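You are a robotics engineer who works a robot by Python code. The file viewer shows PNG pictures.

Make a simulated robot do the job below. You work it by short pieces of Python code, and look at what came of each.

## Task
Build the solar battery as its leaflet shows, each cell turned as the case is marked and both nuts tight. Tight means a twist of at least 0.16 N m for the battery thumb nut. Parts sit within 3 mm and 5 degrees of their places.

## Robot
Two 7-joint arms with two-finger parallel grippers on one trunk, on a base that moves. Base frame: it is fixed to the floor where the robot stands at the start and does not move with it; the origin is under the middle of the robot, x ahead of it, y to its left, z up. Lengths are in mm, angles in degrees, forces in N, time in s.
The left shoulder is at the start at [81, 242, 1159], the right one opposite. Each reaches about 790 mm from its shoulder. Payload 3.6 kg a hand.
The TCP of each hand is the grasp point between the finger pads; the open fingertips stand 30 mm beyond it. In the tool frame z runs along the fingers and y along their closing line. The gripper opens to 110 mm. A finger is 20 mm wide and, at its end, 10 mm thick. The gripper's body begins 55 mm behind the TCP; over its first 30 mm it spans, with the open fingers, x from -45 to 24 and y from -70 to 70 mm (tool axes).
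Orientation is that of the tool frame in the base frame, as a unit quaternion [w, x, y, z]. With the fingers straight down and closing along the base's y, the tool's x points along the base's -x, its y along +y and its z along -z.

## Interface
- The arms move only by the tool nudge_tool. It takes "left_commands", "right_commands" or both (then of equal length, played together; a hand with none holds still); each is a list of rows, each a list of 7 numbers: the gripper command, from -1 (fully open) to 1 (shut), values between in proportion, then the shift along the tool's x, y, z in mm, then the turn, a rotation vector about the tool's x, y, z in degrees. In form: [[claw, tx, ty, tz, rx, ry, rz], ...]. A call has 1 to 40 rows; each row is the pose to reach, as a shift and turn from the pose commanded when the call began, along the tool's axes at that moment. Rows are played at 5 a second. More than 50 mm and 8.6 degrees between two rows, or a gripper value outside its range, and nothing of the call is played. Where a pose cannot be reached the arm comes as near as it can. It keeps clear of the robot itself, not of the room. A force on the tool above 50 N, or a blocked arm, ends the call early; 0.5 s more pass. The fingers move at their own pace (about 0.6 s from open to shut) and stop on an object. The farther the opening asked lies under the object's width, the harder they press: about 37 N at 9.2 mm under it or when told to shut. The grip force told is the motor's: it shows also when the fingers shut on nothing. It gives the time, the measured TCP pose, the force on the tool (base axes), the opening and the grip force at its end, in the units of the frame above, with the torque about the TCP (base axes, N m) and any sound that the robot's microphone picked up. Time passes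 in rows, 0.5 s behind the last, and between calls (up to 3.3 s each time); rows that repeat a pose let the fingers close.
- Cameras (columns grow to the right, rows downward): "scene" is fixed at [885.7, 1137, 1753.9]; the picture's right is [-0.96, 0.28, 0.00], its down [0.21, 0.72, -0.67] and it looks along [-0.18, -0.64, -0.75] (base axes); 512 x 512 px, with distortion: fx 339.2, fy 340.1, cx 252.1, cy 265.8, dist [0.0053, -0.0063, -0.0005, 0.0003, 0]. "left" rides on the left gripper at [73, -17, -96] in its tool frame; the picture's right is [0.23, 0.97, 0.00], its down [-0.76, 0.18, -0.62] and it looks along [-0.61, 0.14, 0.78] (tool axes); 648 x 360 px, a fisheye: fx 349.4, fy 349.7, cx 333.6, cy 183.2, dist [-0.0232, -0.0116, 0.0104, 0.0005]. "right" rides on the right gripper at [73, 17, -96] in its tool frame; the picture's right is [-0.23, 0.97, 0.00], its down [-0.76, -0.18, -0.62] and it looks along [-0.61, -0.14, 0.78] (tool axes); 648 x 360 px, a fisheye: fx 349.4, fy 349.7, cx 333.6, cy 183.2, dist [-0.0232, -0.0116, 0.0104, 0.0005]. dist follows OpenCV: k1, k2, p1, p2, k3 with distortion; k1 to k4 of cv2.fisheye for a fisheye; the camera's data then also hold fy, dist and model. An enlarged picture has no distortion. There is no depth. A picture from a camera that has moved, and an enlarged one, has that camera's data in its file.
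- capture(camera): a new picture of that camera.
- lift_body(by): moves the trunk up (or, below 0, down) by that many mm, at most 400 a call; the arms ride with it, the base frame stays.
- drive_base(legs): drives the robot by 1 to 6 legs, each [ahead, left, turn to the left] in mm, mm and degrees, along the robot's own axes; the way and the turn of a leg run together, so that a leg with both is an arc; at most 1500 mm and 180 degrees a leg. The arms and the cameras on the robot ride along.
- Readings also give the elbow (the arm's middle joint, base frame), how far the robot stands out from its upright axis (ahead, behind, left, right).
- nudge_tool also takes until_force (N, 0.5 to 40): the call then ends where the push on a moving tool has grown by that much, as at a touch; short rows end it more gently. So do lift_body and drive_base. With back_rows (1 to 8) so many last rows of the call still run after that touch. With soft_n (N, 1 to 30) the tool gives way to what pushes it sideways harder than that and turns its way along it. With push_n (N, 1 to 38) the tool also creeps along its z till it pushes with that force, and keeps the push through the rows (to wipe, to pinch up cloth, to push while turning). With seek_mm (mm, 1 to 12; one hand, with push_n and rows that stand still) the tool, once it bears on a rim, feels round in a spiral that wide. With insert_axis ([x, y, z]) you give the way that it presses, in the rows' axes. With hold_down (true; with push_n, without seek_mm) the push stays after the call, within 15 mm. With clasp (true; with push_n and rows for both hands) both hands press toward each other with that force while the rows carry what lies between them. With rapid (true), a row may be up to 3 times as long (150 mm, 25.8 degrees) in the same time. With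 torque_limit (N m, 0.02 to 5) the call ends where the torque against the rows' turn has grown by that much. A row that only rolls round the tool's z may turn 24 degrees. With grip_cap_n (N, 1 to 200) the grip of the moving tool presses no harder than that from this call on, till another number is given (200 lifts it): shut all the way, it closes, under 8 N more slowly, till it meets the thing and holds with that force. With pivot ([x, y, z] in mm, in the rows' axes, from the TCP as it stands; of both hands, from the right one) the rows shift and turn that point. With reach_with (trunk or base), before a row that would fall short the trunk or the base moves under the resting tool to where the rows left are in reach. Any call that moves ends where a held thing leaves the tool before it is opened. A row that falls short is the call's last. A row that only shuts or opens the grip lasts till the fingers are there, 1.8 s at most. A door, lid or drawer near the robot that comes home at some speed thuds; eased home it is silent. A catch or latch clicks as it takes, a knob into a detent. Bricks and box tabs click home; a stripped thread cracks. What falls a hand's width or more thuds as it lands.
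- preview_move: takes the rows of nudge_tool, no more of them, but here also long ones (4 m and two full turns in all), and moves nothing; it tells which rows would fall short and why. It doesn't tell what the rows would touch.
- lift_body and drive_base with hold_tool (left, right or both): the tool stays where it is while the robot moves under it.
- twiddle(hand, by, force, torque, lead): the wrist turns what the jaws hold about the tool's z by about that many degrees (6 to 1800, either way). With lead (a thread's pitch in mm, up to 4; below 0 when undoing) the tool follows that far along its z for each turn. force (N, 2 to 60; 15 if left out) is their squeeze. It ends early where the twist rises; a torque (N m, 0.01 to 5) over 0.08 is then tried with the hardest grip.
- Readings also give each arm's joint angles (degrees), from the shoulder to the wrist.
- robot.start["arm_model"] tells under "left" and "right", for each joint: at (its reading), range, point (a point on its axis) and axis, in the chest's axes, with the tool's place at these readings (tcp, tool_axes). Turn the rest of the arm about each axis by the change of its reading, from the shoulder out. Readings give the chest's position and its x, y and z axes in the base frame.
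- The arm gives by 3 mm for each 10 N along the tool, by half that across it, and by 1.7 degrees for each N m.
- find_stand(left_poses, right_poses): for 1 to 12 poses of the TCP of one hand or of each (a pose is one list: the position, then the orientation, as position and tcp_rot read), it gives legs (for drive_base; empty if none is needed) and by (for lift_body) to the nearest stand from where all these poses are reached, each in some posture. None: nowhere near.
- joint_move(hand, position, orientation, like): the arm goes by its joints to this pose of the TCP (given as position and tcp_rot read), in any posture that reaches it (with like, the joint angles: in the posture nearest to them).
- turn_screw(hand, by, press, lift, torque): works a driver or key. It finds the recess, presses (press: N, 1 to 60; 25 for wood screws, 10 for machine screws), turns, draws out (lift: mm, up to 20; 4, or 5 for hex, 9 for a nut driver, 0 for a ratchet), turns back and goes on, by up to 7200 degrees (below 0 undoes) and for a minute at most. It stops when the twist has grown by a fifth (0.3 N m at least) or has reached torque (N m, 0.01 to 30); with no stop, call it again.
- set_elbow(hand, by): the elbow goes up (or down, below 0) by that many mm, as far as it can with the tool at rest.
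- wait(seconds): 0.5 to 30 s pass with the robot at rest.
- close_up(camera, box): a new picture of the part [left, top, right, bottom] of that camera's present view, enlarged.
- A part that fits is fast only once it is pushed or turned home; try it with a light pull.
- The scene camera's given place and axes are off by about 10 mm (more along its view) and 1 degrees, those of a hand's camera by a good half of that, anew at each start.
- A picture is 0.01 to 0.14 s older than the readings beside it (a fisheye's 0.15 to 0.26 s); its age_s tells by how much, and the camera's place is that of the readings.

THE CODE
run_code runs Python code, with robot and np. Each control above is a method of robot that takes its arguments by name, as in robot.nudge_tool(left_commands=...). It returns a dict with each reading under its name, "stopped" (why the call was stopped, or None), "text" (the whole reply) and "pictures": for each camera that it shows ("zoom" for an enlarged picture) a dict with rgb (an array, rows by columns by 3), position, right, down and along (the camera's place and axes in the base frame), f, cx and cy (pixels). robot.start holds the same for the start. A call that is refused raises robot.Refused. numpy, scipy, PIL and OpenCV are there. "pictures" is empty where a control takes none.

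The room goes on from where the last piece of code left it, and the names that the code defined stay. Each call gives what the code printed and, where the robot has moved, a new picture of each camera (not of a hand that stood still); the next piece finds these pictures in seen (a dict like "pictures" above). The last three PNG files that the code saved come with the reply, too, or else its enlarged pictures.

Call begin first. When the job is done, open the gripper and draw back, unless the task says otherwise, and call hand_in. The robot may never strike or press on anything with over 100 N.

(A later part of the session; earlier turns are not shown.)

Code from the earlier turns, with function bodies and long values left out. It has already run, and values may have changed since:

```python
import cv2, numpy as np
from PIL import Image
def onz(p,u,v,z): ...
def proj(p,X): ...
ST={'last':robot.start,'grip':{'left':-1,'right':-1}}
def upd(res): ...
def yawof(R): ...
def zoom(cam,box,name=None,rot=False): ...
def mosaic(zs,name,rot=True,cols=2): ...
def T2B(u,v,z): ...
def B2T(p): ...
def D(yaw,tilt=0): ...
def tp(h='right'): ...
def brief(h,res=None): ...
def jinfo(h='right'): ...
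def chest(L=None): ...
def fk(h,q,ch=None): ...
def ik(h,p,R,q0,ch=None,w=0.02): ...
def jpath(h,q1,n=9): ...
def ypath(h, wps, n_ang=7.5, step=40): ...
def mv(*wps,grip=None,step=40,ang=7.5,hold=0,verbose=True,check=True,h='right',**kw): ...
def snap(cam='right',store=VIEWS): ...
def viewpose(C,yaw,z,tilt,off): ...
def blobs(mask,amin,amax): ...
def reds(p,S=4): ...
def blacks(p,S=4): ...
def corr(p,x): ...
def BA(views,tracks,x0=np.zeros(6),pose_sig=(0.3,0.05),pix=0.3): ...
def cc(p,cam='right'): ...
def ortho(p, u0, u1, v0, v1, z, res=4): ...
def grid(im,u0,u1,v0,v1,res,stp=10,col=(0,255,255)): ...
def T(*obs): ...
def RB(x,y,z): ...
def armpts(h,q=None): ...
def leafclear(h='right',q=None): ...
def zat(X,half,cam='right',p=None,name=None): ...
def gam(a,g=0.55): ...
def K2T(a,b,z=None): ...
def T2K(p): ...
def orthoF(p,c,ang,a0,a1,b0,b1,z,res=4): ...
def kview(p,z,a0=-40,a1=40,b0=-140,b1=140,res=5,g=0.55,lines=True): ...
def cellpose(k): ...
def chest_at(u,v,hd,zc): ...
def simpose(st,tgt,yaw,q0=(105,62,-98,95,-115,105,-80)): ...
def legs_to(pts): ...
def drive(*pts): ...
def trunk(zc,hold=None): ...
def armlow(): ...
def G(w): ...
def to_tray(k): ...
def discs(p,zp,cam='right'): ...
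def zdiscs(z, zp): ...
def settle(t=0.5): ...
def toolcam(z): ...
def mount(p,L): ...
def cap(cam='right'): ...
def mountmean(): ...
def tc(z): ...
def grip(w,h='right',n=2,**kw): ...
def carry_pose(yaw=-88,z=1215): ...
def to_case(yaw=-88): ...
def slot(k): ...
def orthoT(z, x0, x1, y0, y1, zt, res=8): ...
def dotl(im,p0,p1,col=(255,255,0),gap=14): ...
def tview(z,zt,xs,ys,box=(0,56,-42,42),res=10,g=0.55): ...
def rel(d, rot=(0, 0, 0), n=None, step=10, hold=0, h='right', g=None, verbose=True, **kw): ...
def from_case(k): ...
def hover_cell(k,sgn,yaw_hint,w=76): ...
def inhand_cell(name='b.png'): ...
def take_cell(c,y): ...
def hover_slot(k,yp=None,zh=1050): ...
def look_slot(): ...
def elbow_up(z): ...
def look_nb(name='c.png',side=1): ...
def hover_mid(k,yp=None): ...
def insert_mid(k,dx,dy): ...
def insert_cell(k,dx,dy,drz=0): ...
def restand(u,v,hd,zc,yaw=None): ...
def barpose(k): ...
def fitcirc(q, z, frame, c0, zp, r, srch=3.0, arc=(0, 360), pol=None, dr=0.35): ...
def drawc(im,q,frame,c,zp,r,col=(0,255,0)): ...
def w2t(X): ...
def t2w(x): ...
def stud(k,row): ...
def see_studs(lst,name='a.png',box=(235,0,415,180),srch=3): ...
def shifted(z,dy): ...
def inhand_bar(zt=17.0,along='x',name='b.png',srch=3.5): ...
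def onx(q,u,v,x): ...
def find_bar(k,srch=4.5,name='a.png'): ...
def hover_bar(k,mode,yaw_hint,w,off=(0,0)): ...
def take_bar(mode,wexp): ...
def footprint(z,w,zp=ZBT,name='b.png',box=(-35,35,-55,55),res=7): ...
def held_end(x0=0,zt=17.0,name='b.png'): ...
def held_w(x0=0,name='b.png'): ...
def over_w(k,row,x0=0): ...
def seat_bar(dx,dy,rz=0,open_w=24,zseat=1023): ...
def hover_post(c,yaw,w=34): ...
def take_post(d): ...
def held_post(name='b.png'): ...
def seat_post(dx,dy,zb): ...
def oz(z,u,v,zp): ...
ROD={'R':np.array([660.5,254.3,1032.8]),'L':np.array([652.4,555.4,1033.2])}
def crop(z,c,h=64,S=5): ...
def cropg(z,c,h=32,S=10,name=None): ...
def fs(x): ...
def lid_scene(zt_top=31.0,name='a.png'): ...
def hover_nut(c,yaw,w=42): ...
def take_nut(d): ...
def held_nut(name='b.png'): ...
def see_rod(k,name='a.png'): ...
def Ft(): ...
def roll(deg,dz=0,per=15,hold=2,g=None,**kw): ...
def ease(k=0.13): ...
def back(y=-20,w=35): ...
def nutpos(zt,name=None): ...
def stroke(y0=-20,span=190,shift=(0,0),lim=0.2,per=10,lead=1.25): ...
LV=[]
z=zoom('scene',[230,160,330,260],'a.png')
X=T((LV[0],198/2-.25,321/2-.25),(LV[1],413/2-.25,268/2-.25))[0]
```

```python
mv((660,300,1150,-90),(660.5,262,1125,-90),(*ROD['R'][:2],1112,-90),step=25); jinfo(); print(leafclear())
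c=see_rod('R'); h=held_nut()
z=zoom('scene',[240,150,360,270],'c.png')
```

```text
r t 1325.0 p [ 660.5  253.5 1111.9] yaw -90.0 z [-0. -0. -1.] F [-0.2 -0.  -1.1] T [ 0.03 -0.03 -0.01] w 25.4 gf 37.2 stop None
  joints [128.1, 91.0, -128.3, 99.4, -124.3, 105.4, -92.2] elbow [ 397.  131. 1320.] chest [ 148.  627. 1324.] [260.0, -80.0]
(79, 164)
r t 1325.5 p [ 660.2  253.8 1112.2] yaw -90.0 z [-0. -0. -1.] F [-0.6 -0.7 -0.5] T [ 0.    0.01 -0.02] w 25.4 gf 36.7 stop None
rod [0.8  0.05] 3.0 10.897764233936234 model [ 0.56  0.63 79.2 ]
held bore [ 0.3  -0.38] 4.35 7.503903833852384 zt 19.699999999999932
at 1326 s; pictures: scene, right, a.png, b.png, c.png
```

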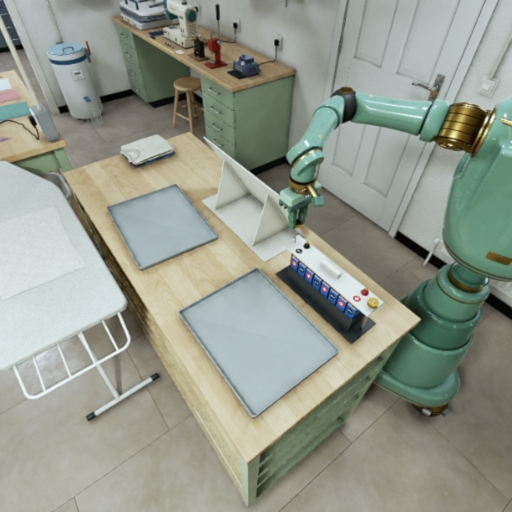

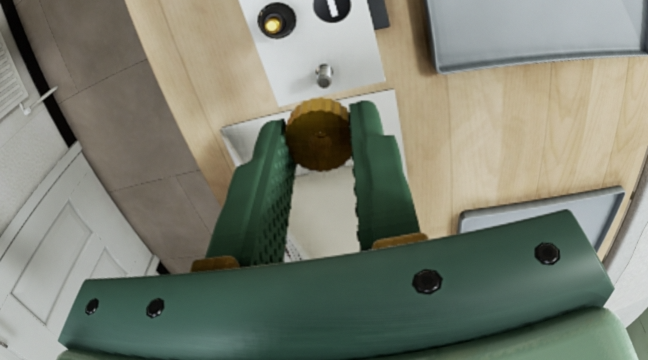

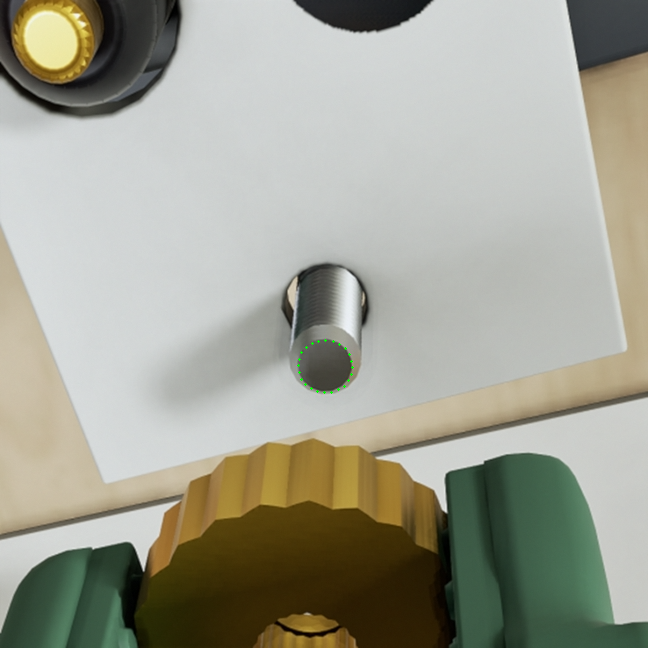

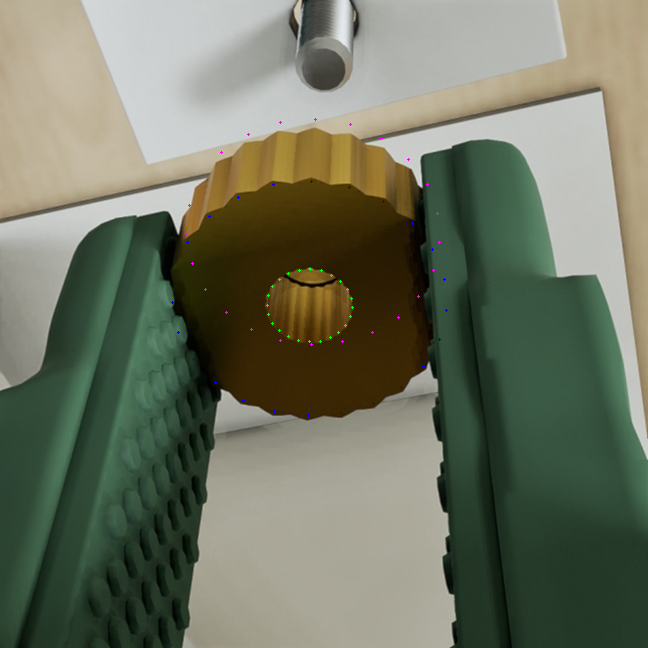

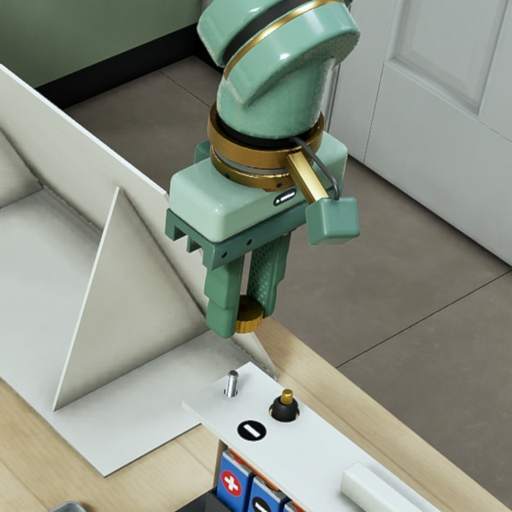

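```python
rel((c[0]-h[0],c[1]-h[1],38),step=8,until_force=5); settle(); print(Ft())
for k in range(5):
    z0=tp()[0][2]
    r=rel((0,0,max(z0-1048.5,1)),step=0.8,until_force=3.5); settle(1.0); f,t=Ft(); print(f.round(1),t.round(2))
    if not r['stopped']: break
    if tp()[0][2]>1063 or (k and abs(tp()[0][2]-z0)<0.7): break
    ease()
jinfo()
z=zoom('right',[245,50,425,230],'b.png')
z=zoom('scene',[240,160,360,280],'c.png')
```

```text
r t 1327.9 p [ 660.5  255.3 1073.8] yaw -90.0 z [-0. -0. -1.] F [ 0.2  0.  -1. ] T [0. 0. 0.] w 25.4 gf 37.2 stop None
(array([ 1. , -0.7,  0. ]), array([-0.03, -0.01,  0.01]))
r t 1331.8 p [ 660.4  256.5 1065.4] yaw -90.0 z [-0. -0. -1.] F [-0.   0.2 -1.3] T [-0.03  0.    0.01] w 25.4 gf 37.0 stop stopped in row 15 (right hand): the force on the tool changed by as much as was asked; the commanded pose now lies on the row's line, as far along as the tool got
[ 0.2 -0.2  0.6] [-0.03 -0.03  0.01]
  joints [121.9, 89.2, -131.5, 98.1, -119.0, 92.7, -86.4] elbow [ 405.  133. 1319.] chest [ 148.  627. 1324.] None
at 1333 s; pictures: scene, right, b.png, c.png
```

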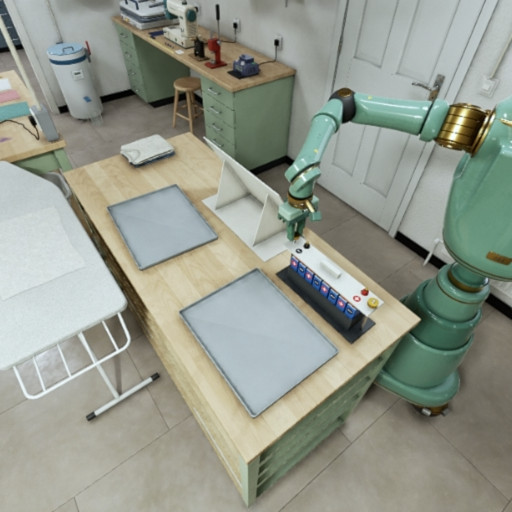

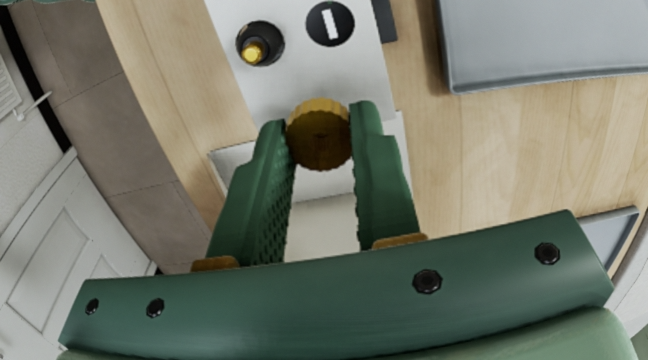

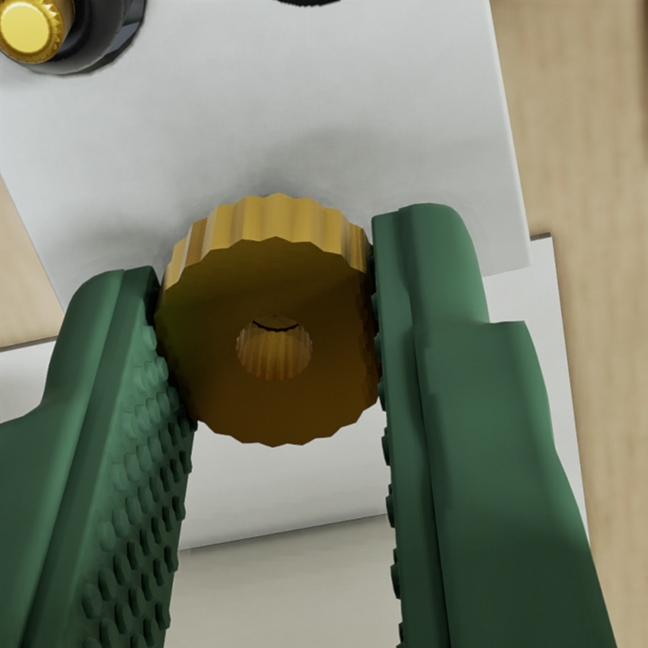

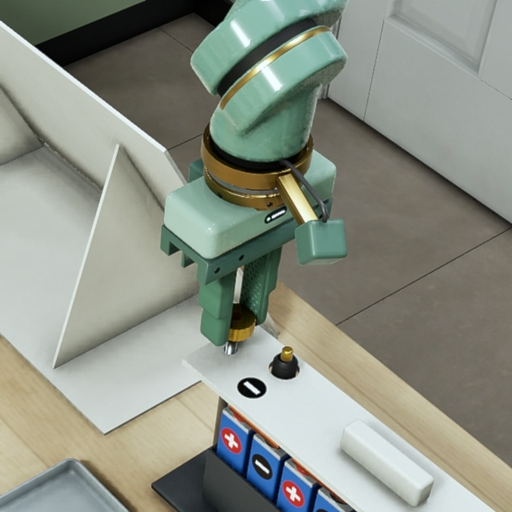

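```python
rel((0,0,-2.5),step=1,verbose=False); rel((-1.4,0,0),hold=2)
for k in range(5):
    z0=tp()[0][2]
    r=rel((0,0,max(z0-1048.5,1)),step=0.8,until_force=3.5); settle(1.0); f,t=Ft(); print(f.round(1),t.round(2))
    if not r['stopped']: break
    if tp()[0][2]>1063 or (k and abs(tp()[0][2]-z0)<0.7): break
    ease()
jinfo()
z=zoom('right',[245,50,425,230],'b.png')
z=zoom('scene',[240,160,360,280],'c.png')
```

```text
r t 1334.6 p [ 660.7  253.1 1067.9] yaw -90.0 z [-0. -0. -1.] F [ 0.7 -0.5 -0.3] T [-0.01  0.01 -0.04] w 25.4 gf 37.0 stop None
r t 1339.4 p [ 659.9  254.1 1051.7] yaw -90.0 z [-0.01  0.   -1.  ] F [-2.   0.2 -2.4] T [-0.02  0.01  0.03] w 25.4 gf 37.2 stop stopped in row 22 (right hand): the force on the tool changed by as much as was asked; the commanded pose now lies on the row's line, as far along as the tool got
[-0.7 -2.8  1.6] [ 0.05  0.01 -0.04]
  eased [ 0.8  -1.61  2.41] [ 0.01 -0.01 -0.02]
r t 1342.6 p [ 659.8  254.2 1051.7] yaw -90.0 z [-0. -0. -1.] F [-1.3 -0.2  1.2] T [ 0.01  0.02 -0.01] w 25.4 gf 36.6 stop stopped in row 4 (right hand): the force on the tool changed by as much as was asked; the commanded pose now lies on the row's line, as far along as the tool got
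[ 0.4  0.4 -1.6] [ 0.01 -0.02 -0.01]
  joints [119.6, 88.7, -132.1, 97.4, -117.5, 89.0, -85.1] elbow [ 409.  134. 1319.] chest [ 147.  627. 1324.] None
at 1344 s; pictures: scene, right, b.png, c.png
```

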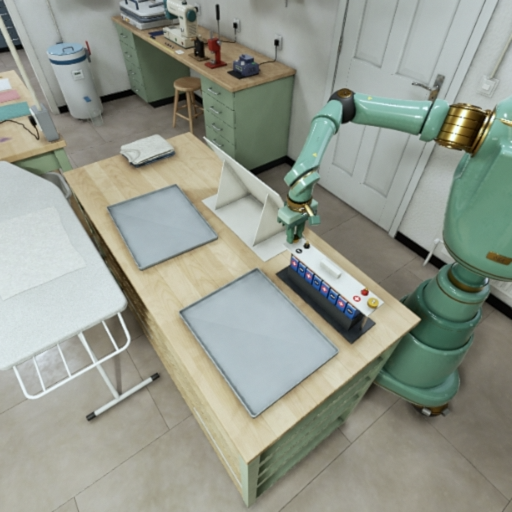

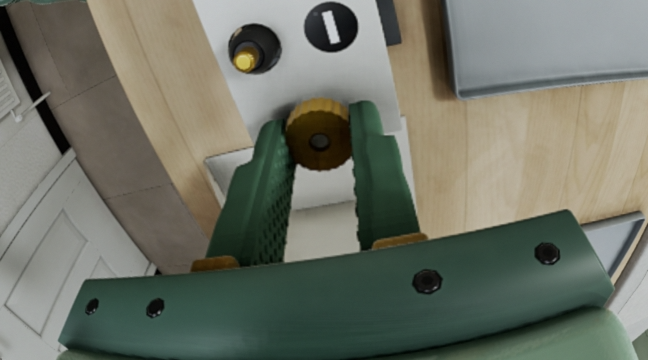

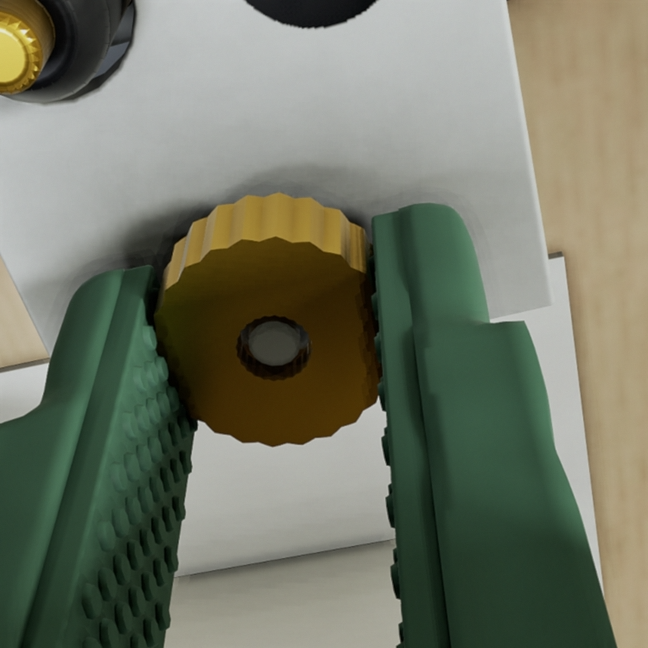

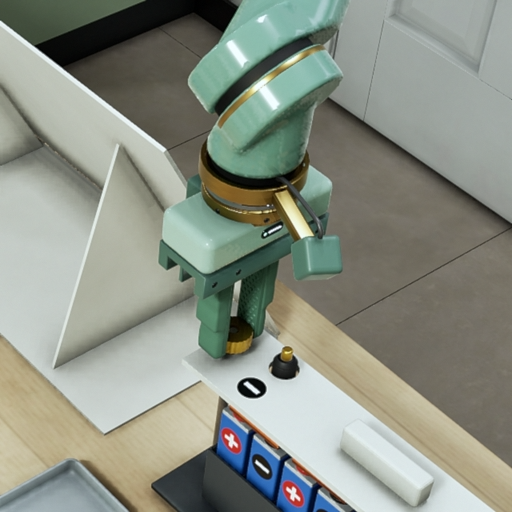

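```python
rel((0,0,-1),hold=1,verbose=False)
r=roll(-45,per=6,until_force=7); assert not r['stopped']
za=zoom('scene',[240,160,340,260])
ease(); rel((0,0,2.0),step=0.4,hold=4); print(Ft())
r=roll(90,dz=0.3,per=8,torque_limit=0.2); ease()
zb=zoom('scene',[240,160,340,260]); mosaic([za,zb],'c.png',rot=False); jinfo()
```

```text
r t 1346.2 p [ 661.7  253.5 1051.5] yaw -44.5 z [ 0.01 -0.   -1.  ] F [ 2.2  1.3 -1.8] T [ 0.12 -0.13 -0.02] w 25.4 gf 37.1 stop None
   yaw -44.5 Ftool [-0.62  2.48  1.81] [-0.18 -0.01  0.02] []
  eased [-0.4   1.5   1.61] [-0.18  0.01  0.05]
r t 1349.0 p [ 661.7  253.5 1051.4] yaw -44.5 z [ 0.01 -0.   -1.  ] F [ 3.  -0.6  3.4] T [ 0.13 -0.12  0.02] w 25.4 gf 36.5 stop None
(array([-2.54,  1.71, -3.38]), array([-0.17,  0.  , -0.02]))
r t 1351.9 p [ 659.5  254.8 1051.9] yaw -134.7 z [ 0. -0. -1.] F [-3.9  1.2  5.9] T [-0.02 -0.    0.02] w 25.4 gf 37.0 stop None
   yaw -134.7 Ftool [-1.91 -3.62 -5.91] [-0.02 -0.01 -0.02] []
  eased [-1.43 -3.3  -4.41] [-0.04 -0.01 -0.01]
  joints [109.0, 89.0, -121.2, 97.8, -118.3, 89.4, -40.4] elbow [ 406.  134. 1317.] chest [ 147.  626. 1325.] [210.0, -130.0]
at 1353 s; pictures: scene, right, c.png
```

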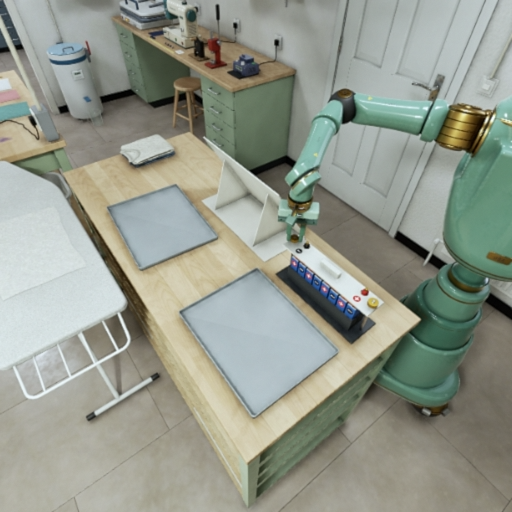

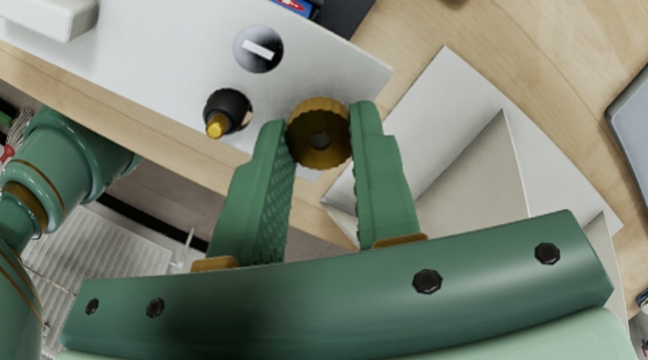

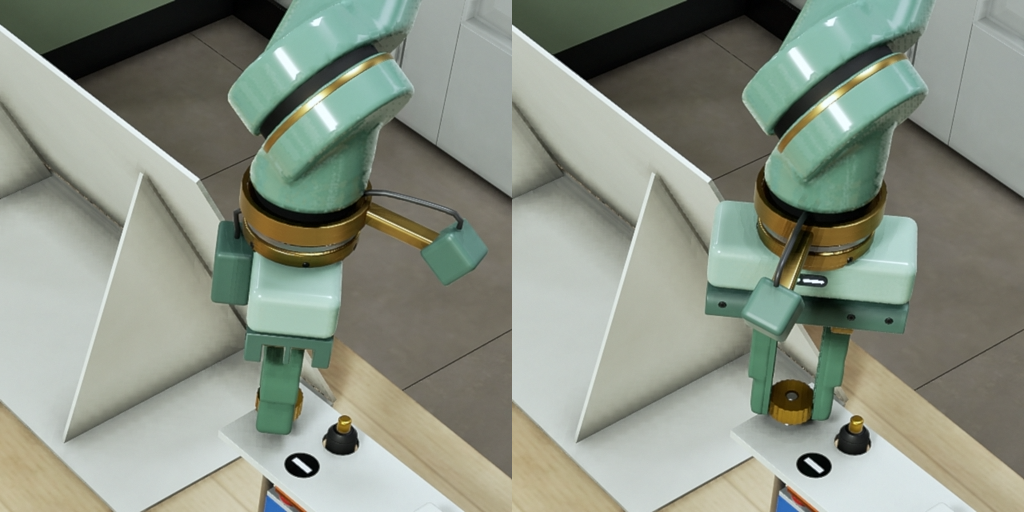

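```python
ease(0.1)
rel((0,0,-3.0),step=0.5,hold=4); print(Ft())
```

```text
eased [-1.88 -3.3  -6.71] [-0.   -0.01 -0.01]
r t 1355.8 p [ 659.5  254.8 1051.9] yaw -134.9 z [-0. -0. -1.] F [-2.2  1.6 -2.1] T [ 0.02 -0.01  0.03] w 25.4 gf 37.1 stop None
(array([-0.36, -2.7 ,  2.1 ]), array([ 0.01,  0.02, -0.03]))
at 1356 s; pictures: scene
```

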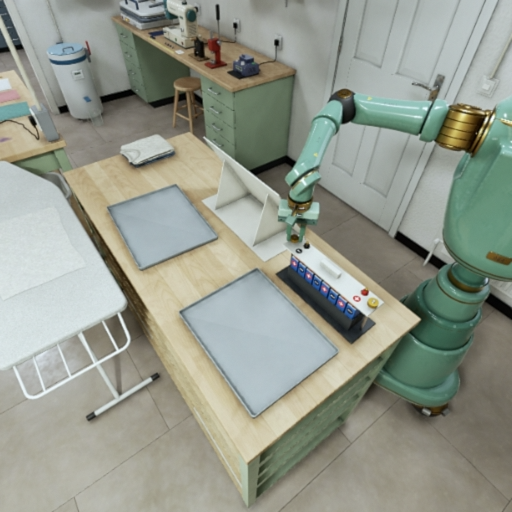

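```python
rel((0,0,0.8),hold=2); ease(); 
def stroke2(push=0,lim=0.2,per=8,span=90,lead=1.25,y0=-45):
    g=G(34); ST['grip']['right']=g
    res=upd(robot.nudge_tool(right_commands=[[g,0,0,0,0,0,0]]*2)); assert res['right_gripper_width']>32
    r=roll(ST['yaw']-y0,per=12,hold=2,until_force=4); assert not r['stopped']
    g=G(15); ST['grip']['right']=g
    r=upd(robot.nudge_tool(right_commands=[[g,0,0,0,0,0,0]]*4)); print('  grip',r['right_gripper_width'],*[a.round(2) for a in Ft()])
    assert 24<r['right_gripper_width']<28.5
    if push: rel((0,0,push),hold=1,verbose=False)
    r=roll(span,dz=lead*span/360,per=per,hold=3,torque_limit=lim)
    if push and not r['stopped']: rel((0,0,-push),hold=1,verbose=False)
    return r
for i in range(2):
    r=stroke2(push=1.2); assert not r['stopped']
rel((0,0,-2),step=0.5,hold=4); print(Ft()); rel((0,0,2),step=0.5,hold=4); print(Ft())
z=zoom('right',[245,50,425,230],'b.png')
```

```text
r t 1356.5 p [ 659.5  254.8 1051.9] yaw -134.9 z [-0. -0. -1.] F [-2.2  1.2 -1.3] T [-0.01 -0.02  0.02] w 25.4 gf 37.1 stop None
  eased [-0.84 -1.81  1.4 ] [ 0.   -0.02 -0.06]
r t 1360.6 p [ 659.8  254.5 1053. ] yaw -45.3 z [ 0. -0. -1.] F [0.2 0.2 0.1] T [ 0.02  0.05 -0.04] w 33.9 gf 0.0 stop None
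   yaw -45.3 Ftool [ 0.04  0.31 -0.1 ] [0.02 0.05 0.04] []
  grip 25.2 [-1.73  3.14 -0.48] [-0.06 -0.01  0.01]
r t 1365.4 p [ 659.8  255.9 1052.1] yaw -135.2 z [ 0. -0. -1.] F [0.  1.6 3.4] T [0.02 0.02 0.01] w 25.2 gf 36.7 stop None
   yaw -135.2 Ftool [ 1.15 -1.08 -3.4 ] [ 0.03 -0.   -0.01] []
r t 1368.9 p [ 660.   254.6 1051.4] yaw -44.7 z [-0. -0. -1.] F [-0.1 -0.4 -0.2] T [0.03 0.01 0.02] w 34.3 gf 0.1 stop None
   yaw -44.7 Ftool [-0.17 -0.36  0.2 ] [-0.01  0.03 -0.02] []
  grip 25.0 [-0.27  2.23  1.1 ] [ 0.   -0.04 -0.03]
r t 1373.7 p [ 659.8  255.  1051. ] yaw -135.2 z [-0.  0. -1.] F [0.5 2.8 2.7] T [-0.02  0.05  0.06] w 25.0 gf 37.0 stop None
   yaw -135.2 Ftool [ 2.32 -1.65 -2.7 ] [ 0.02 -0.05 -0.06] []
r t 1376.0 p [ 659.8  255.  1051.1] yaw -135.2 z [-0.  0. -1.] F [ 1.6  3.2 -1.6] T [-0.02 -0.02  0.03] w 25.0 gf 37.3 stop None
(array([ 3.43, -1.16,  1.6 ]), array([-0.03,  0.  , -0.03]))
r t 1377.7 p [ 659.8  255.  1051.1] yaw -135.2 z [-0.  0. -1.] F [ 0.6  3.1 -0.6] T [-0.01  0.    0.01] w 25.0 gf 37.1 stop None
(array([ 2.59, -1.77,  0.6 ]), array([-0.  , -0.01, -0.01]))
at 1378 s; pictures: scene, b.png
```

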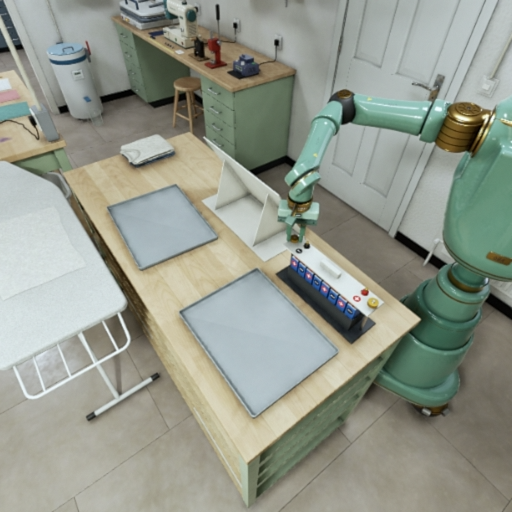

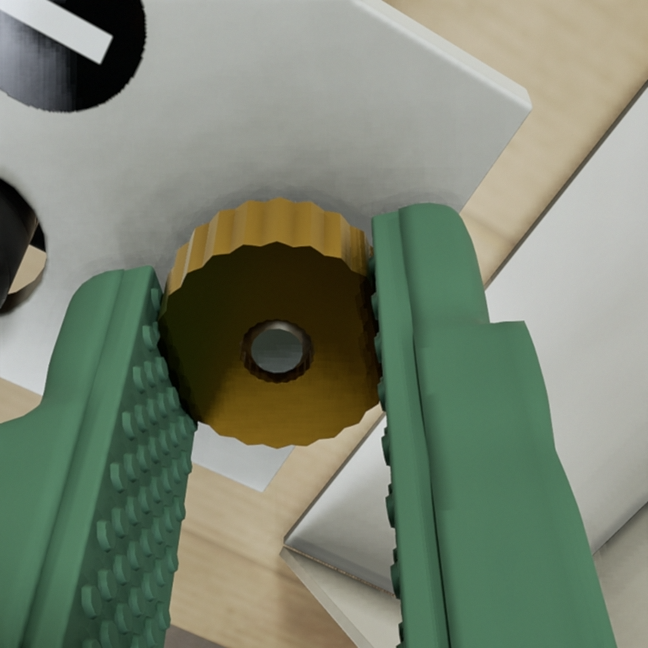

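```python
ease()
for i in range(4):
    rel((0,0,-1),step=0.5,hold=4,verbose=False); print(tp()[0].round(1),*[a.round(2) for a in Ft()])
    if Ft()[0][2]>5: break
z=zoom('right',[245,50,425,230],'b.png')
for j in range(i+1):
    rel((0,0,1),step=0.5,hold=4,verbose=False); print(tp()[0].round(1),*[a.round(2) for a in Ft()])
```

```text
eased [ 2.95 -1.95 -1.3 ] [ 0.06 -0.01 -0.04]
[ 659.8  255.  1051.1] [ 2.58 -1.1  -0.1 ] [ 0.02  0.04 -0.01]
[ 659.8  255.  1051.1] [ 3.94 -1.73  2.1 ] [-0.02  0.07 -0.  ]
[ 659.8  255.  1051.1] [ 4.04 -1.99  4.8 ] [-0.    0.04 -0.02]
[ 659.8  255.  1051.1] [ 2.65 -1.65  6.7 ] [-0.06  0.11 -0.  ]
[ 659.8  255.  1051.1] [ 3.89 -2.79  6.9 ] [ 0.01  0.09 -0.02]
[ 659.8  255.  1051.1] [ 2.56 -2.07  2.6 ] [ 0.    0.08 -0.03]
[ 659.8  255.  1051.1] [ 3.47 -2.73  0.4 ] [-0.01  0.04 -0.04]
[ 659.8  255.  1051.1] [ 2.58 -1.55 -1.5 ] [ 0.01 -0.   -0.01]
at 1389 s; pictures: scene, b.png
```

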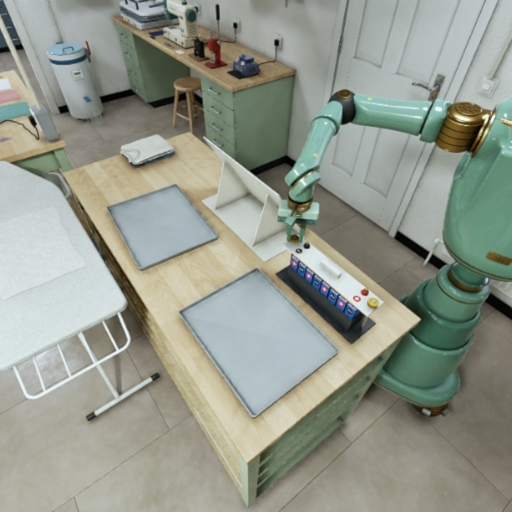

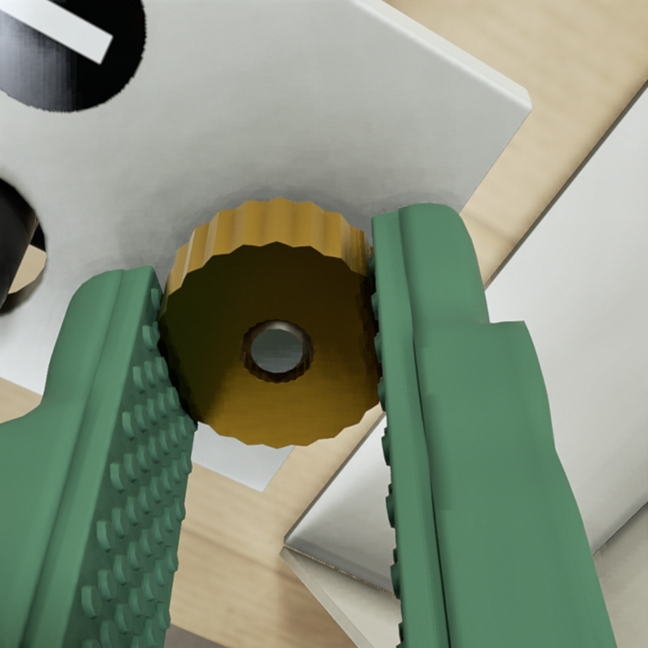

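```python
NS=3
for i in range(7):
    r=stroke2(); NS+=1
    if r['stopped']: print(r['text']); break
    if np.linalg.norm(Ft()[0][:2])>4: ease(0.08)
jinfo()
z=zoom('right',[245,50,425,230],'b.png')
z=zoom('scene',[240,160,340,260],'c.png')
```

```text
r t 1392.0 p [ 659.3  254.3 1051.4] yaw -44.8 z [ 0.  0. -1.] F [ 0.8 -0.2  0.5] T [ 0.02 -0.01  0.01] w 34.0 gf 0.1 stop None
   yaw -44.8 Ftool [-0.68  0.43 -0.5 ] [-0.02  0.01 -0.01] []
  grip 25.2 [-0.05  4.43  0.22] [-0.05  0.   -0.01]
r t 1396.3 p [ 659.1  255.4 1051.4] yaw -135.2 z [ 0. -0. -1.] F [1.1 3.  0.9] T [-0.01 -0.05  0.02] w 25.2 gf 36.3 stop None
   yaw -135.2 Ftool [ 2.89 -1.36 -0.91] [-0.04  0.03 -0.02] []
r t 1399.6 p [ 659.   253.4 1051.5] yaw -44.8 z [ 0.01  0.   -1.  ] F [ 0.  -0.2 -0.7] T [0.02 0.03 0.  ] w 34.0 gf 0.1 stop None
   yaw -44.8 Ftool [-0.17 -0.14  0.7 ] [0.01 0.04 0.  ] []
  grip 25.2 [ 1.03  2.72 -0.08] [-0.04  0.06 -0.02]
r t 1403.9 p [ 659.2  253.5 1051.3] yaw -135.0 z [ 0.   -0.01 -1.  ] F [0.7 2.4 1. ] T [-0.   -0.03 -0.03] w 25.2 gf 37.3 stop None
   yaw -135.0 Ftool [ 2.18 -1.23 -1.01] [-0.02  0.02  0.03] []
r t 1406.9 p [ 659.6  255.3 1050.5] yaw -44.7 z [ 0.01  0.   -1.  ] F [0.2 0.  0.7] T [ 0.03 -0.03 -0.02] w 34.2 gf 0.1 stop None
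   yaw -44.7 Ftool [-0.14  0.18 -0.7 ] [-0.04 -0.    0.02] []
  grip 25.1 [ 2.09  3.11 -0.18] [-0.06  0.02 -0.03]
r t 1411.2 p [ 659.8  255.8 1050.3] yaw -134.9 z [ 0. -0. -1.] F [1.3 2.6 0.6] T [-0.04  0.01 -0.06] w 25.1 gf 36.7 stop None
   yaw -134.9 Ftool [ 2.76 -0.95 -0.61] [-0.02 -0.04  0.06] []
r t 1414.4 p [ 658.7  255.1 1051.1] yaw -45.2 z [ 0. -0. -1.] F [ 0.2 -0.2 -0.5] T [-0.03  0.   -0.03] w 34.1 gf 0.1 stop None
   yaw -45.2 Ftool [-0.31  0.04  0.5 ] [ 0.02 -0.02  0.03] []
  grip 24.8 [ 1.04  2.94 -0.28] [-0.02 -0.01 -0.05]
r t 1418.7 p [ 659.6  256.  1050.5] yaw -135.3 z [ 0. -0. -1.] F [1.4 3.1 1.2] T [ 0.03 -0.07  0.03] w 24.8 gf 37.0 stop None
   yaw -135.3 Ftool [ 3.16 -1.27 -1.21] [-0.03  0.07 -0.03] []
r t 1421.7 p [ 659.7  254.5 1051.2] yaw -44.5 z [ 0.  0. -1.] F [-0.4 -0.8  0.3] T [-0.04  0.    0.  ] w 34.0 gf 0.0 stop None
   yaw -44.5 Ftool [-0.28 -0.86 -0.3 ] [ 0.03 -0.03 -0.  ] []
  grip 24.9 [-0.3   2.    0.21] [-0.07 -0.02 -0.03]
r t 1426.0 p [ 659.4  255.9 1050.2] yaw -134.7 z [ 0.  0. -1.] F [ 0.4  2.8 -0.6] T [0.02 0.02 0.03] w 24.9 gf 36.6 stop None
   yaw -134.7 Ftool [ 2.29 -1.71  0.61] [ 0.02  0.   -0.03] []
r t 1429.0 p [ 659.6  254.4 1049.2] yaw -44.8 z [ 0.  0. -1.] F [-0.6  0.3  0.3] T [-0.01 -0.01  0.03] w 34.1 gf 0.1 stop None
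   yaw -44.8 Ftool [ 0.68 -0.2  -0.3 ] [ 0.   -0.01 -0.03] []
  grip 25.0 [0.24 2.42 0.41] [-0.04 -0.   -0.01]
r t 1433.3 p [ 659.9  256.2 1049.5] yaw -134.9 z [ 0. -0. -1.] F [0.7 2.4 0.1] T [-0.04 -0.03  0.04] w 25.0 gf 37.2 stop None
   yaw -134.9 Ftool [ 2.18 -1.23 -0.1 ] [-0.05 -0.01 -0.04] []
r t 1436.4 p [ 659.7  255.6 1049.7] yaw -45.0 z [ 0.01  0.   -1.  ] F [-0.7  1.1  0.2] T [-0.01  0.05  0.01] w 34.1 gf 0.1 stop None
   yaw -45.0 Ftool [ 1.24  0.3  -0.2 ] [ 0.04  0.02 -0.01] []
  grip 25.4 [ 0.33  0.95 -0.09] [-0.01 -0.02 -0.01]
r t 1440.7 p [ 660.2  255.7 1049.9] yaw -135.2 z [ 0. -0. -1.] F [-0.2  2.6  1.8] T [-0.01 -0.04  0.01] w 25.4 gf 36.3 stop None
   yaw -135.2 Ftool [ 1.71 -2.01 -1.8 ] [-0.04  0.02 -0.01] []
  joints [41.6, 88.9, -53.0, 97.9, -119.6, 90.2, -40.0] elbow [ 405.  135. 1313.] chest [ 148.  627. 1324.] [210.0, -130.0]
at 1441 s; pictures: scene, b.png, c.png
```

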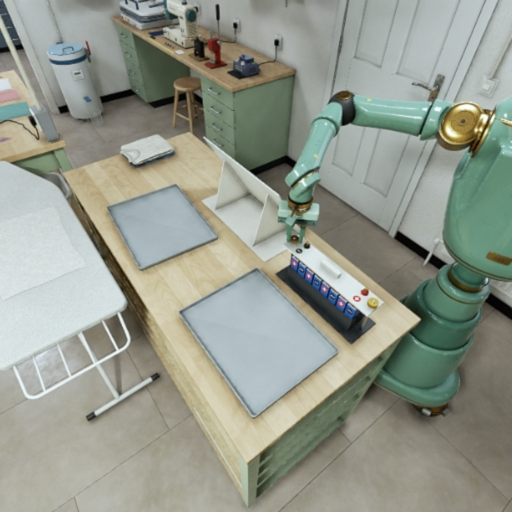

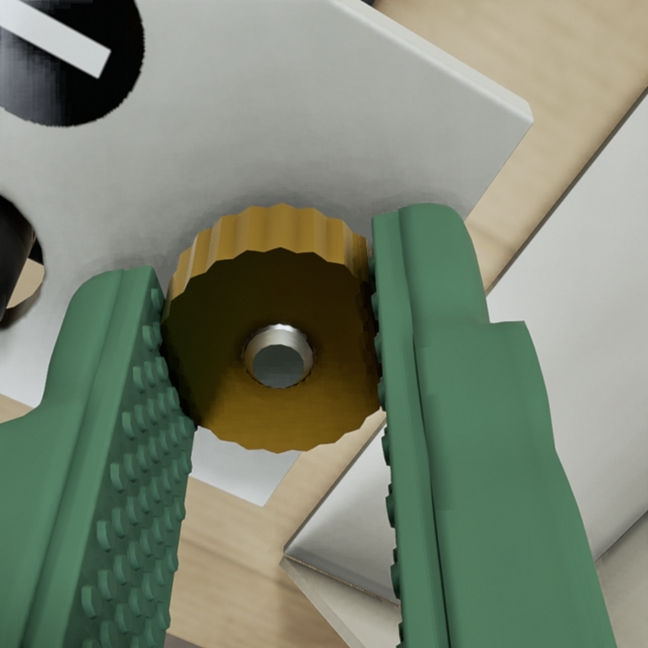

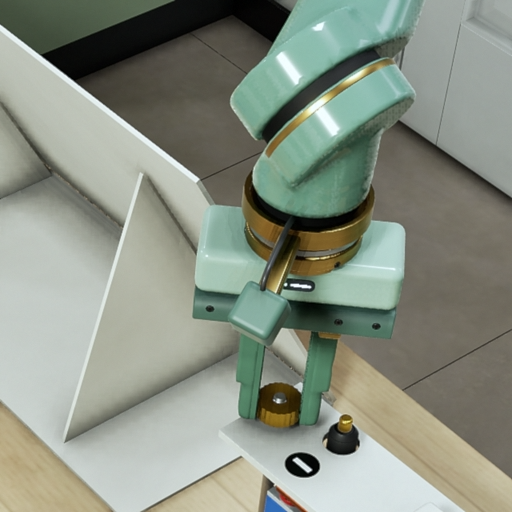

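```python
for i in range(9):
    r=stroke2(per=4,lim=0.18); NS+=1
    if r['stopped']: print(r['stopped']); break
    if np.linalg.norm(Ft()[0][:2])>4: ease(0.08)
jinfo(); print(NS)
z=zoom('right',[245,50,425,230],'b.png')
z=zoom('scene',[240,160,340,260],'c.png')
```

```text
r t 1443.8 p [ 660.4  254.4 1049.7] yaw -44.8 z [ 0.  0. -1.] F [-0.6  0.  -0.3] T [0.02 0.   0.  ] w 34.1 gf 0.1 stop None
   yaw -44.8 Ftool [ 0.46 -0.43  0.3 ] [-0.01  0.02  0.  ] []
  grip 25.2 [ 1.56  1.93 -1.29] [-0.05  0.03 -0.  ]
r t 1450.3 p [ 660.3  254.5 1048.6] yaw -134.9 z [ 0. -0. -1.] F [1.4 2.5 1. ] T [-0.   -0.03  0.03] w 25.2 gf 37.2 stop None
   yaw -134.9 Ftool [ 2.75 -0.72 -1.  ] [-0.02  0.02 -0.03] []
r t 1453.6 p [ 659.3  254.7 1049.3] yaw -44.8 z [-0. -0. -1.] F [-0.3  0.1  0.1] T [ 0.02 -0.02  0.01] w 34.2 gf 0.1 stop None
   yaw -44.8 Ftool [ 0.27 -0.13 -0.1 ] [-0.02 -0.   -0.01] []
  grip 25.3 [0.96 0.66 0.6 ] [-0.04  0.04 -0.04]
r t 1460.1 p [ 659.2  255.4 1048.9] yaw -134.9 z [-0. -0. -1.] F [1.3 2.  0.8] T [-0.02 -0.02  0.04] w 25.3 gf 36.8 stop None
   yaw -134.9 Ftool [ 2.3  -0.52 -0.8 ] [-0.03  0.   -0.04] []
r t 1463.2 p [ 660.9  254.  1049.3] yaw -45.2 z [ 0.  0. -1.] F [ 0.4 -0.1  1. ] T [-0.01 -0.01 -0.03] w 34.2 gf 0.1 stop None
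   yaw -45.2 Ftool [-0.36  0.17 -1.  ] [ 0.   -0.01  0.03] []
  grip 25.2 [1.27 2.72 0.01] [-0.02  0.02  0.02]
r t 1469.7 p [ 659.8  255.  1048.7] yaw -134.7 z [ 0.  0. -1.] F [1.1 2.5 0.6] T [-0.02 -0.02  0.04] w 25.2 gf 37.1 stop None
   yaw -134.7 Ftool [ 2.54 -0.95 -0.6 ] [-0.02 -0.   -0.04] []
r t 1472.7 p [ 659.9  253.8 1049.7] yaw -45.1 z [ 0. -0. -1.] F [-0.1 -0.7  0.8] T [-0.02  0.02 -0.03] w 33.8 gf 0.1 stop None
   yaw -45.1 Ftool [-0.39 -0.59 -0.8 ] [0.02 0.   0.03] []
  grip 25.2 [-0.47  2.54  0.2 ] [-0.04 -0.   -0.03]
r t 1479.2 p [ 660.3  255.  1048.5] yaw -135.2 z [ 0.  0. -1.] F [0.6 2.6 0.7] T [-0.01 -0.08  0.05] w 25.2 gf 37.3 stop None
   yaw -135.2 Ftool [ 2.32 -1.42 -0.7 ] [-0.06  0.05 -0.05] []
r t 1482.8 p [ 658.5  254.6 1048.6] yaw -45.0 z [ 0.  0. -1.] F [-0.4  0.1 -0.1] T [-0.03 -0.01 -0.03] w 34.1 gf 0.1 stop None
   yaw -45.0 Ftool [ 0.36 -0.17  0.1 ] [ 0.01 -0.03  0.03] []
  grip 25.3 [ 0.85  3.02 -0.29] [-0.03  0.    0.  ]
r t 1489.3 p [ 660.7  254.7 1048. ] yaw -135.2 z [ 0.  0. -1.] F [0.3 2.1 1.2] T [0.01 0.04 0.06] w 25.3 gf 37.2 stop None
   yaw -135.2 Ftool [ 1.73 -1.26 -1.19] [ 0.04 -0.02 -0.06] []
r t 1492.3 p [ 659.5  254.4 1048.8] yaw -44.7 z [ 0.  0. -1.] F [-1.  -0.4 -0.8] T [-0.02  0.02  0.03] w 34.1 gf 0.1 stop None
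   yaw -44.7 Ftool [ 0.44 -0.97  0.8 ] [ 0.03 -0.   -0.03] []
  grip 25.0 [-2.04  0.62 -1.79] [-0.01 -0.02  0.02]
r t 1498.2 p [ 659.7  255.  1047.8] yaw -120.7 z [-0.  0. -1.] F [1.3 2.5 1.9] T [ 0.05 -0.03 -0.17] w 25.0 gf 36.9 stop stopped in row 20 (right hand): the torque grew by the amount asked; the commanded pose is now the measured one
   yaw -120.7 Ftool [ 2.83 -0.13 -1.9 ] [0.   0.06 0.17] []
stopped in row 20 (right hand): the torque grew by the amount asked; the commanded pose is now the measured one
  joints [27.5, 88.6, -38.8, 97.7, -119.9, 90.5, -54.9] elbow [ 404.  136. 1309.] chest [ 148.  626. 1326.] [220.0, -110.0]
16
at 1498 s; pictures: scene, right, b.png, c.png
```

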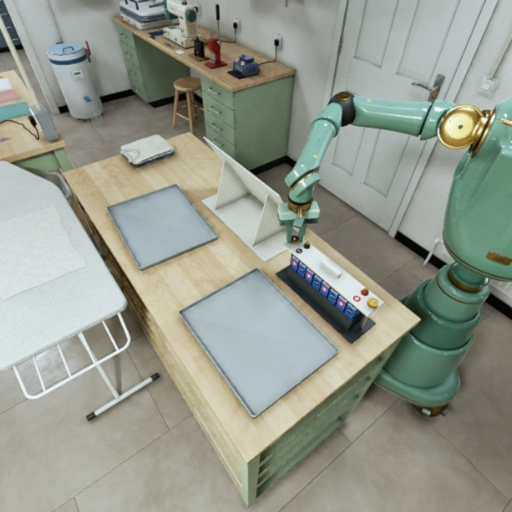

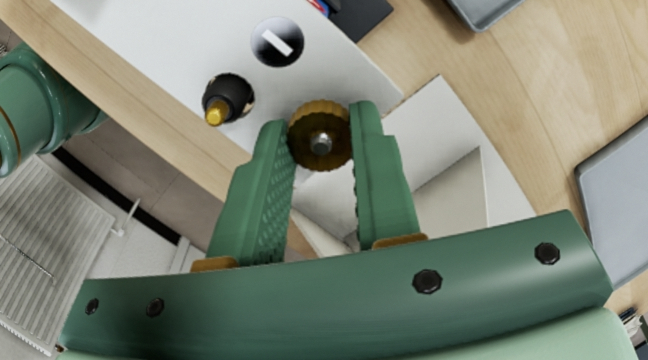

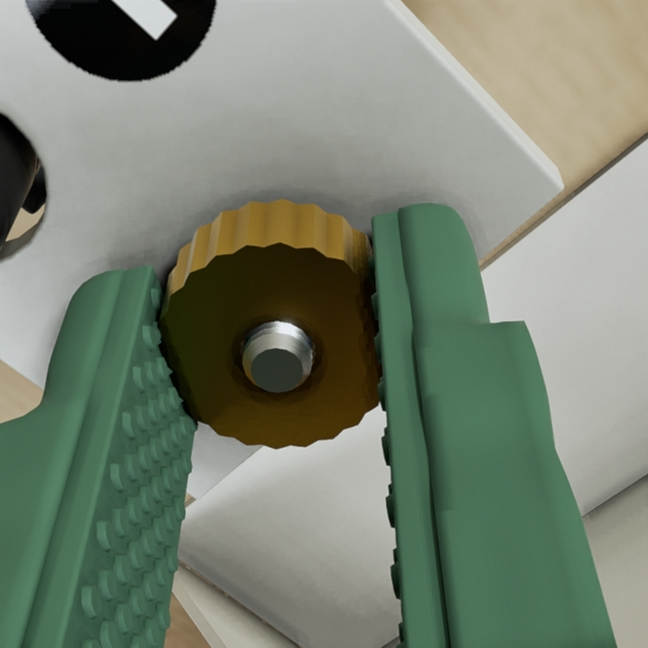

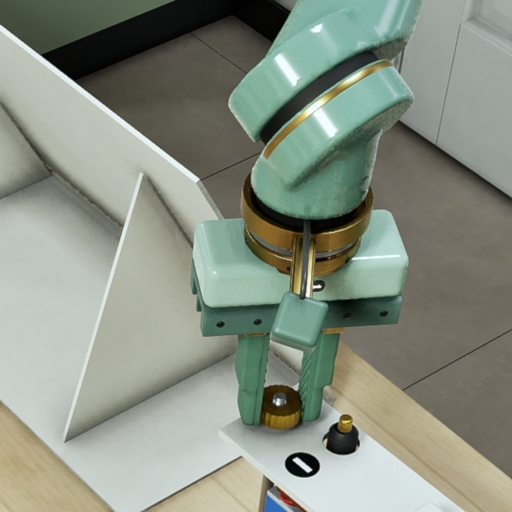

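```python
def creep(target=0.27,n=12,d=1.0):
    for i in range(n):
        g=ST['grip']['right']
        res=upd(robot.nudge_tool(right_commands=[[g,0,0,0,0,0,d/2]]+[[g,0,0,0,0,0,d]]*5))
        ts=[Ft()[1][2]]
        for k in range(2): settle(0.5); ts.append(Ft()[1][2])
        f,t=Ft(); print(i,'yaw %.1f'%yawof(tp()[1]),'j7',res['right_joint angles'][6],f.round(1),np.round(ts,2),res['right_gripper_width'],res['stopped'])
        if np.mean(ts)<-target: break
    y=yawof(tp()[1]); ST['yaw']=y+360*round((ST['yaw']-y)/360)
creep(0.27)
z=zoom('right',[245,50,425,230],'b.png')
```

```text
0 yaw -121.2 j7 -54.7 [ 2.3  0.6 -0.9] [-0.23 -0.19 -0.18] 25.0 None
1 yaw -122.1 j7 -53.5 [ 1.7  2.4 -2.3] [-0.15 -0.17 -0.17] 25.0 None
2 yaw -122.8 j7 -53.0 [ 3.2 -0.  -1.6] [-0.19 -0.2  -0.2 ] 25.0 None
3 yaw -124.1 j7 -51.8 [ 1.2 -0.4 -1.2] [-0.16 -0.15 -0.09] 25.0 None
4 yaw -124.7 j7 -51.1 [ 2.6 -1.4 -1.2] [-0.23 -0.24 -0.23] 25.0 None
5 yaw -125.8 j7 -50.0 [-1.1  0.  -1.6] [-0.18 -0.19 -0.16] 25.0 None
6 yaw -126.8 j7 -49.0 [-1.1 -1.2 -1.3] [-0.22 -0.24 -0.26] 25.0 None
7 yaw -127.6 j7 -48.0 [-0.5 -0.8 -0.3] [-0.27 -0.25 -0.23] 25.0 None
8 yaw -129.0 j7 -46.7 [-0.7 -1.2  0.3] [-0.28 -0.27 -0.26] 25.0 None
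at 1519 s; pictures: scene, right, b.png
```

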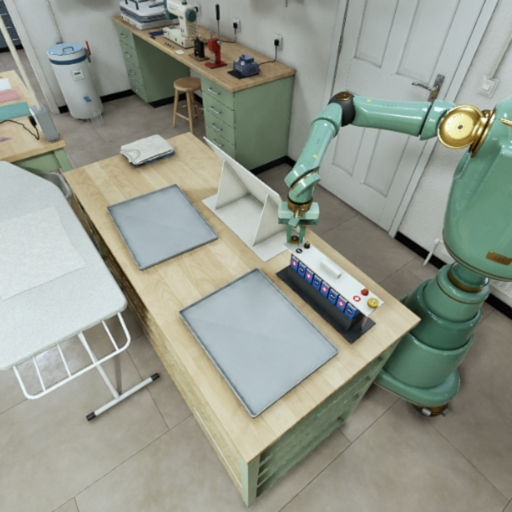

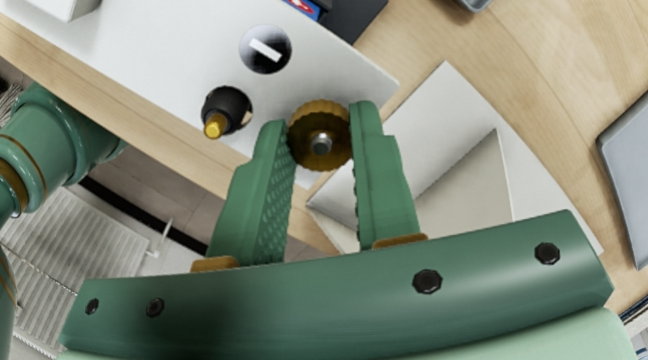

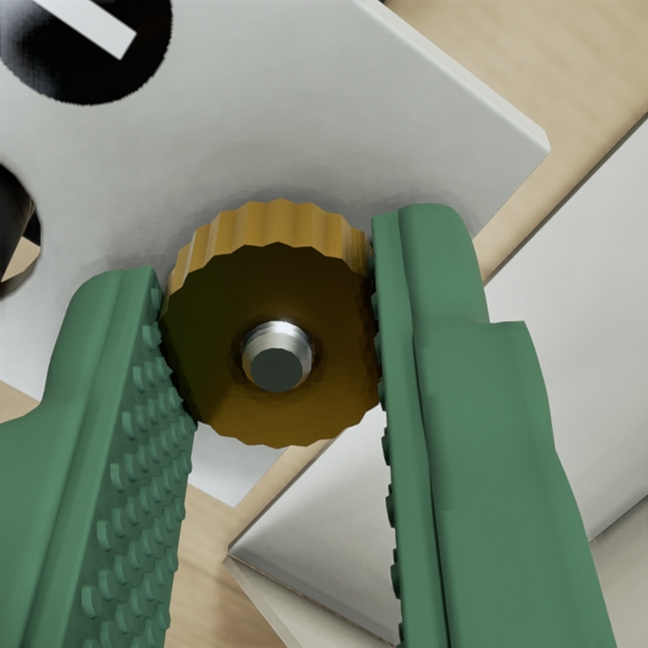

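```python
g=G(34); ST['grip']['right']=g
res=upd(robot.nudge_tool(right_commands=[[g,0,0,0,0,0,0]]*3)); brief('right')
r=roll(ST['yaw']+90,per=8,until_force=4); assert not r['stopped']
r=rel((0,0,-65),step=10,until_force=6); assert not r['stopped']
p=cap(); z=zoom('right',[235,0,415,180],'a.png')
mv((660,330,1130,-90),(655,480,1130,-90),(*ROD['L'][:2],1112,-90)); jinfo()
p=cap(); z=zoom('right',[235,0,415,180],'b.png')
z=zoom('scene',[262,208,402,348],'c.png')
```

```text
r t 1519.9 p [ 660.5  255.4 1047.8] yaw -129.5 z [-0.    0.01 -1.  ] F [ 0.9 -0.4 -0.1] T [0.02 0.03 0.  ] w 34.3 gf 0.0 stop None
r t 1521.5 p [ 660.7  255.9 1047.5] yaw -90.6 z [ 0.  0. -1.] F [ 0.3 -0.9 -0.9] T [-0.02 -0.02 -0.01] w 34.3 gf 0.1 stop None
   yaw -90.6 Ftool [-0.86  0.33  0.9 ] [-0.03 -0.02  0.01] []
r t 1524.5 p [ 659.3  255.5 1112.6] yaw -90.8 z [ 0.  0. -1.] F [ 0.9  0.7 -0.2] T [-0.03  0.01 -0.01] w 34.3 gf 0.1 stop None
r t 1527.2 p [ 650.8  555.2 1113.2] yaw -90.0 z [-0. -0. -1.] F [ 0.3  0.1 -0.5] T [-0.   -0.01  0.03] w 34.3 gf 0.0 stop None
  joints [72.3, 48.4, -65.7, 102.9, -146.2, 126.4, -62.1] elbow [ 540.  293. 1256.] chest [ 147.  626. 1324.] [240.0, -120.0]
at 1528 s; pictures: scene, right, a.png, b.png, c.png
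```

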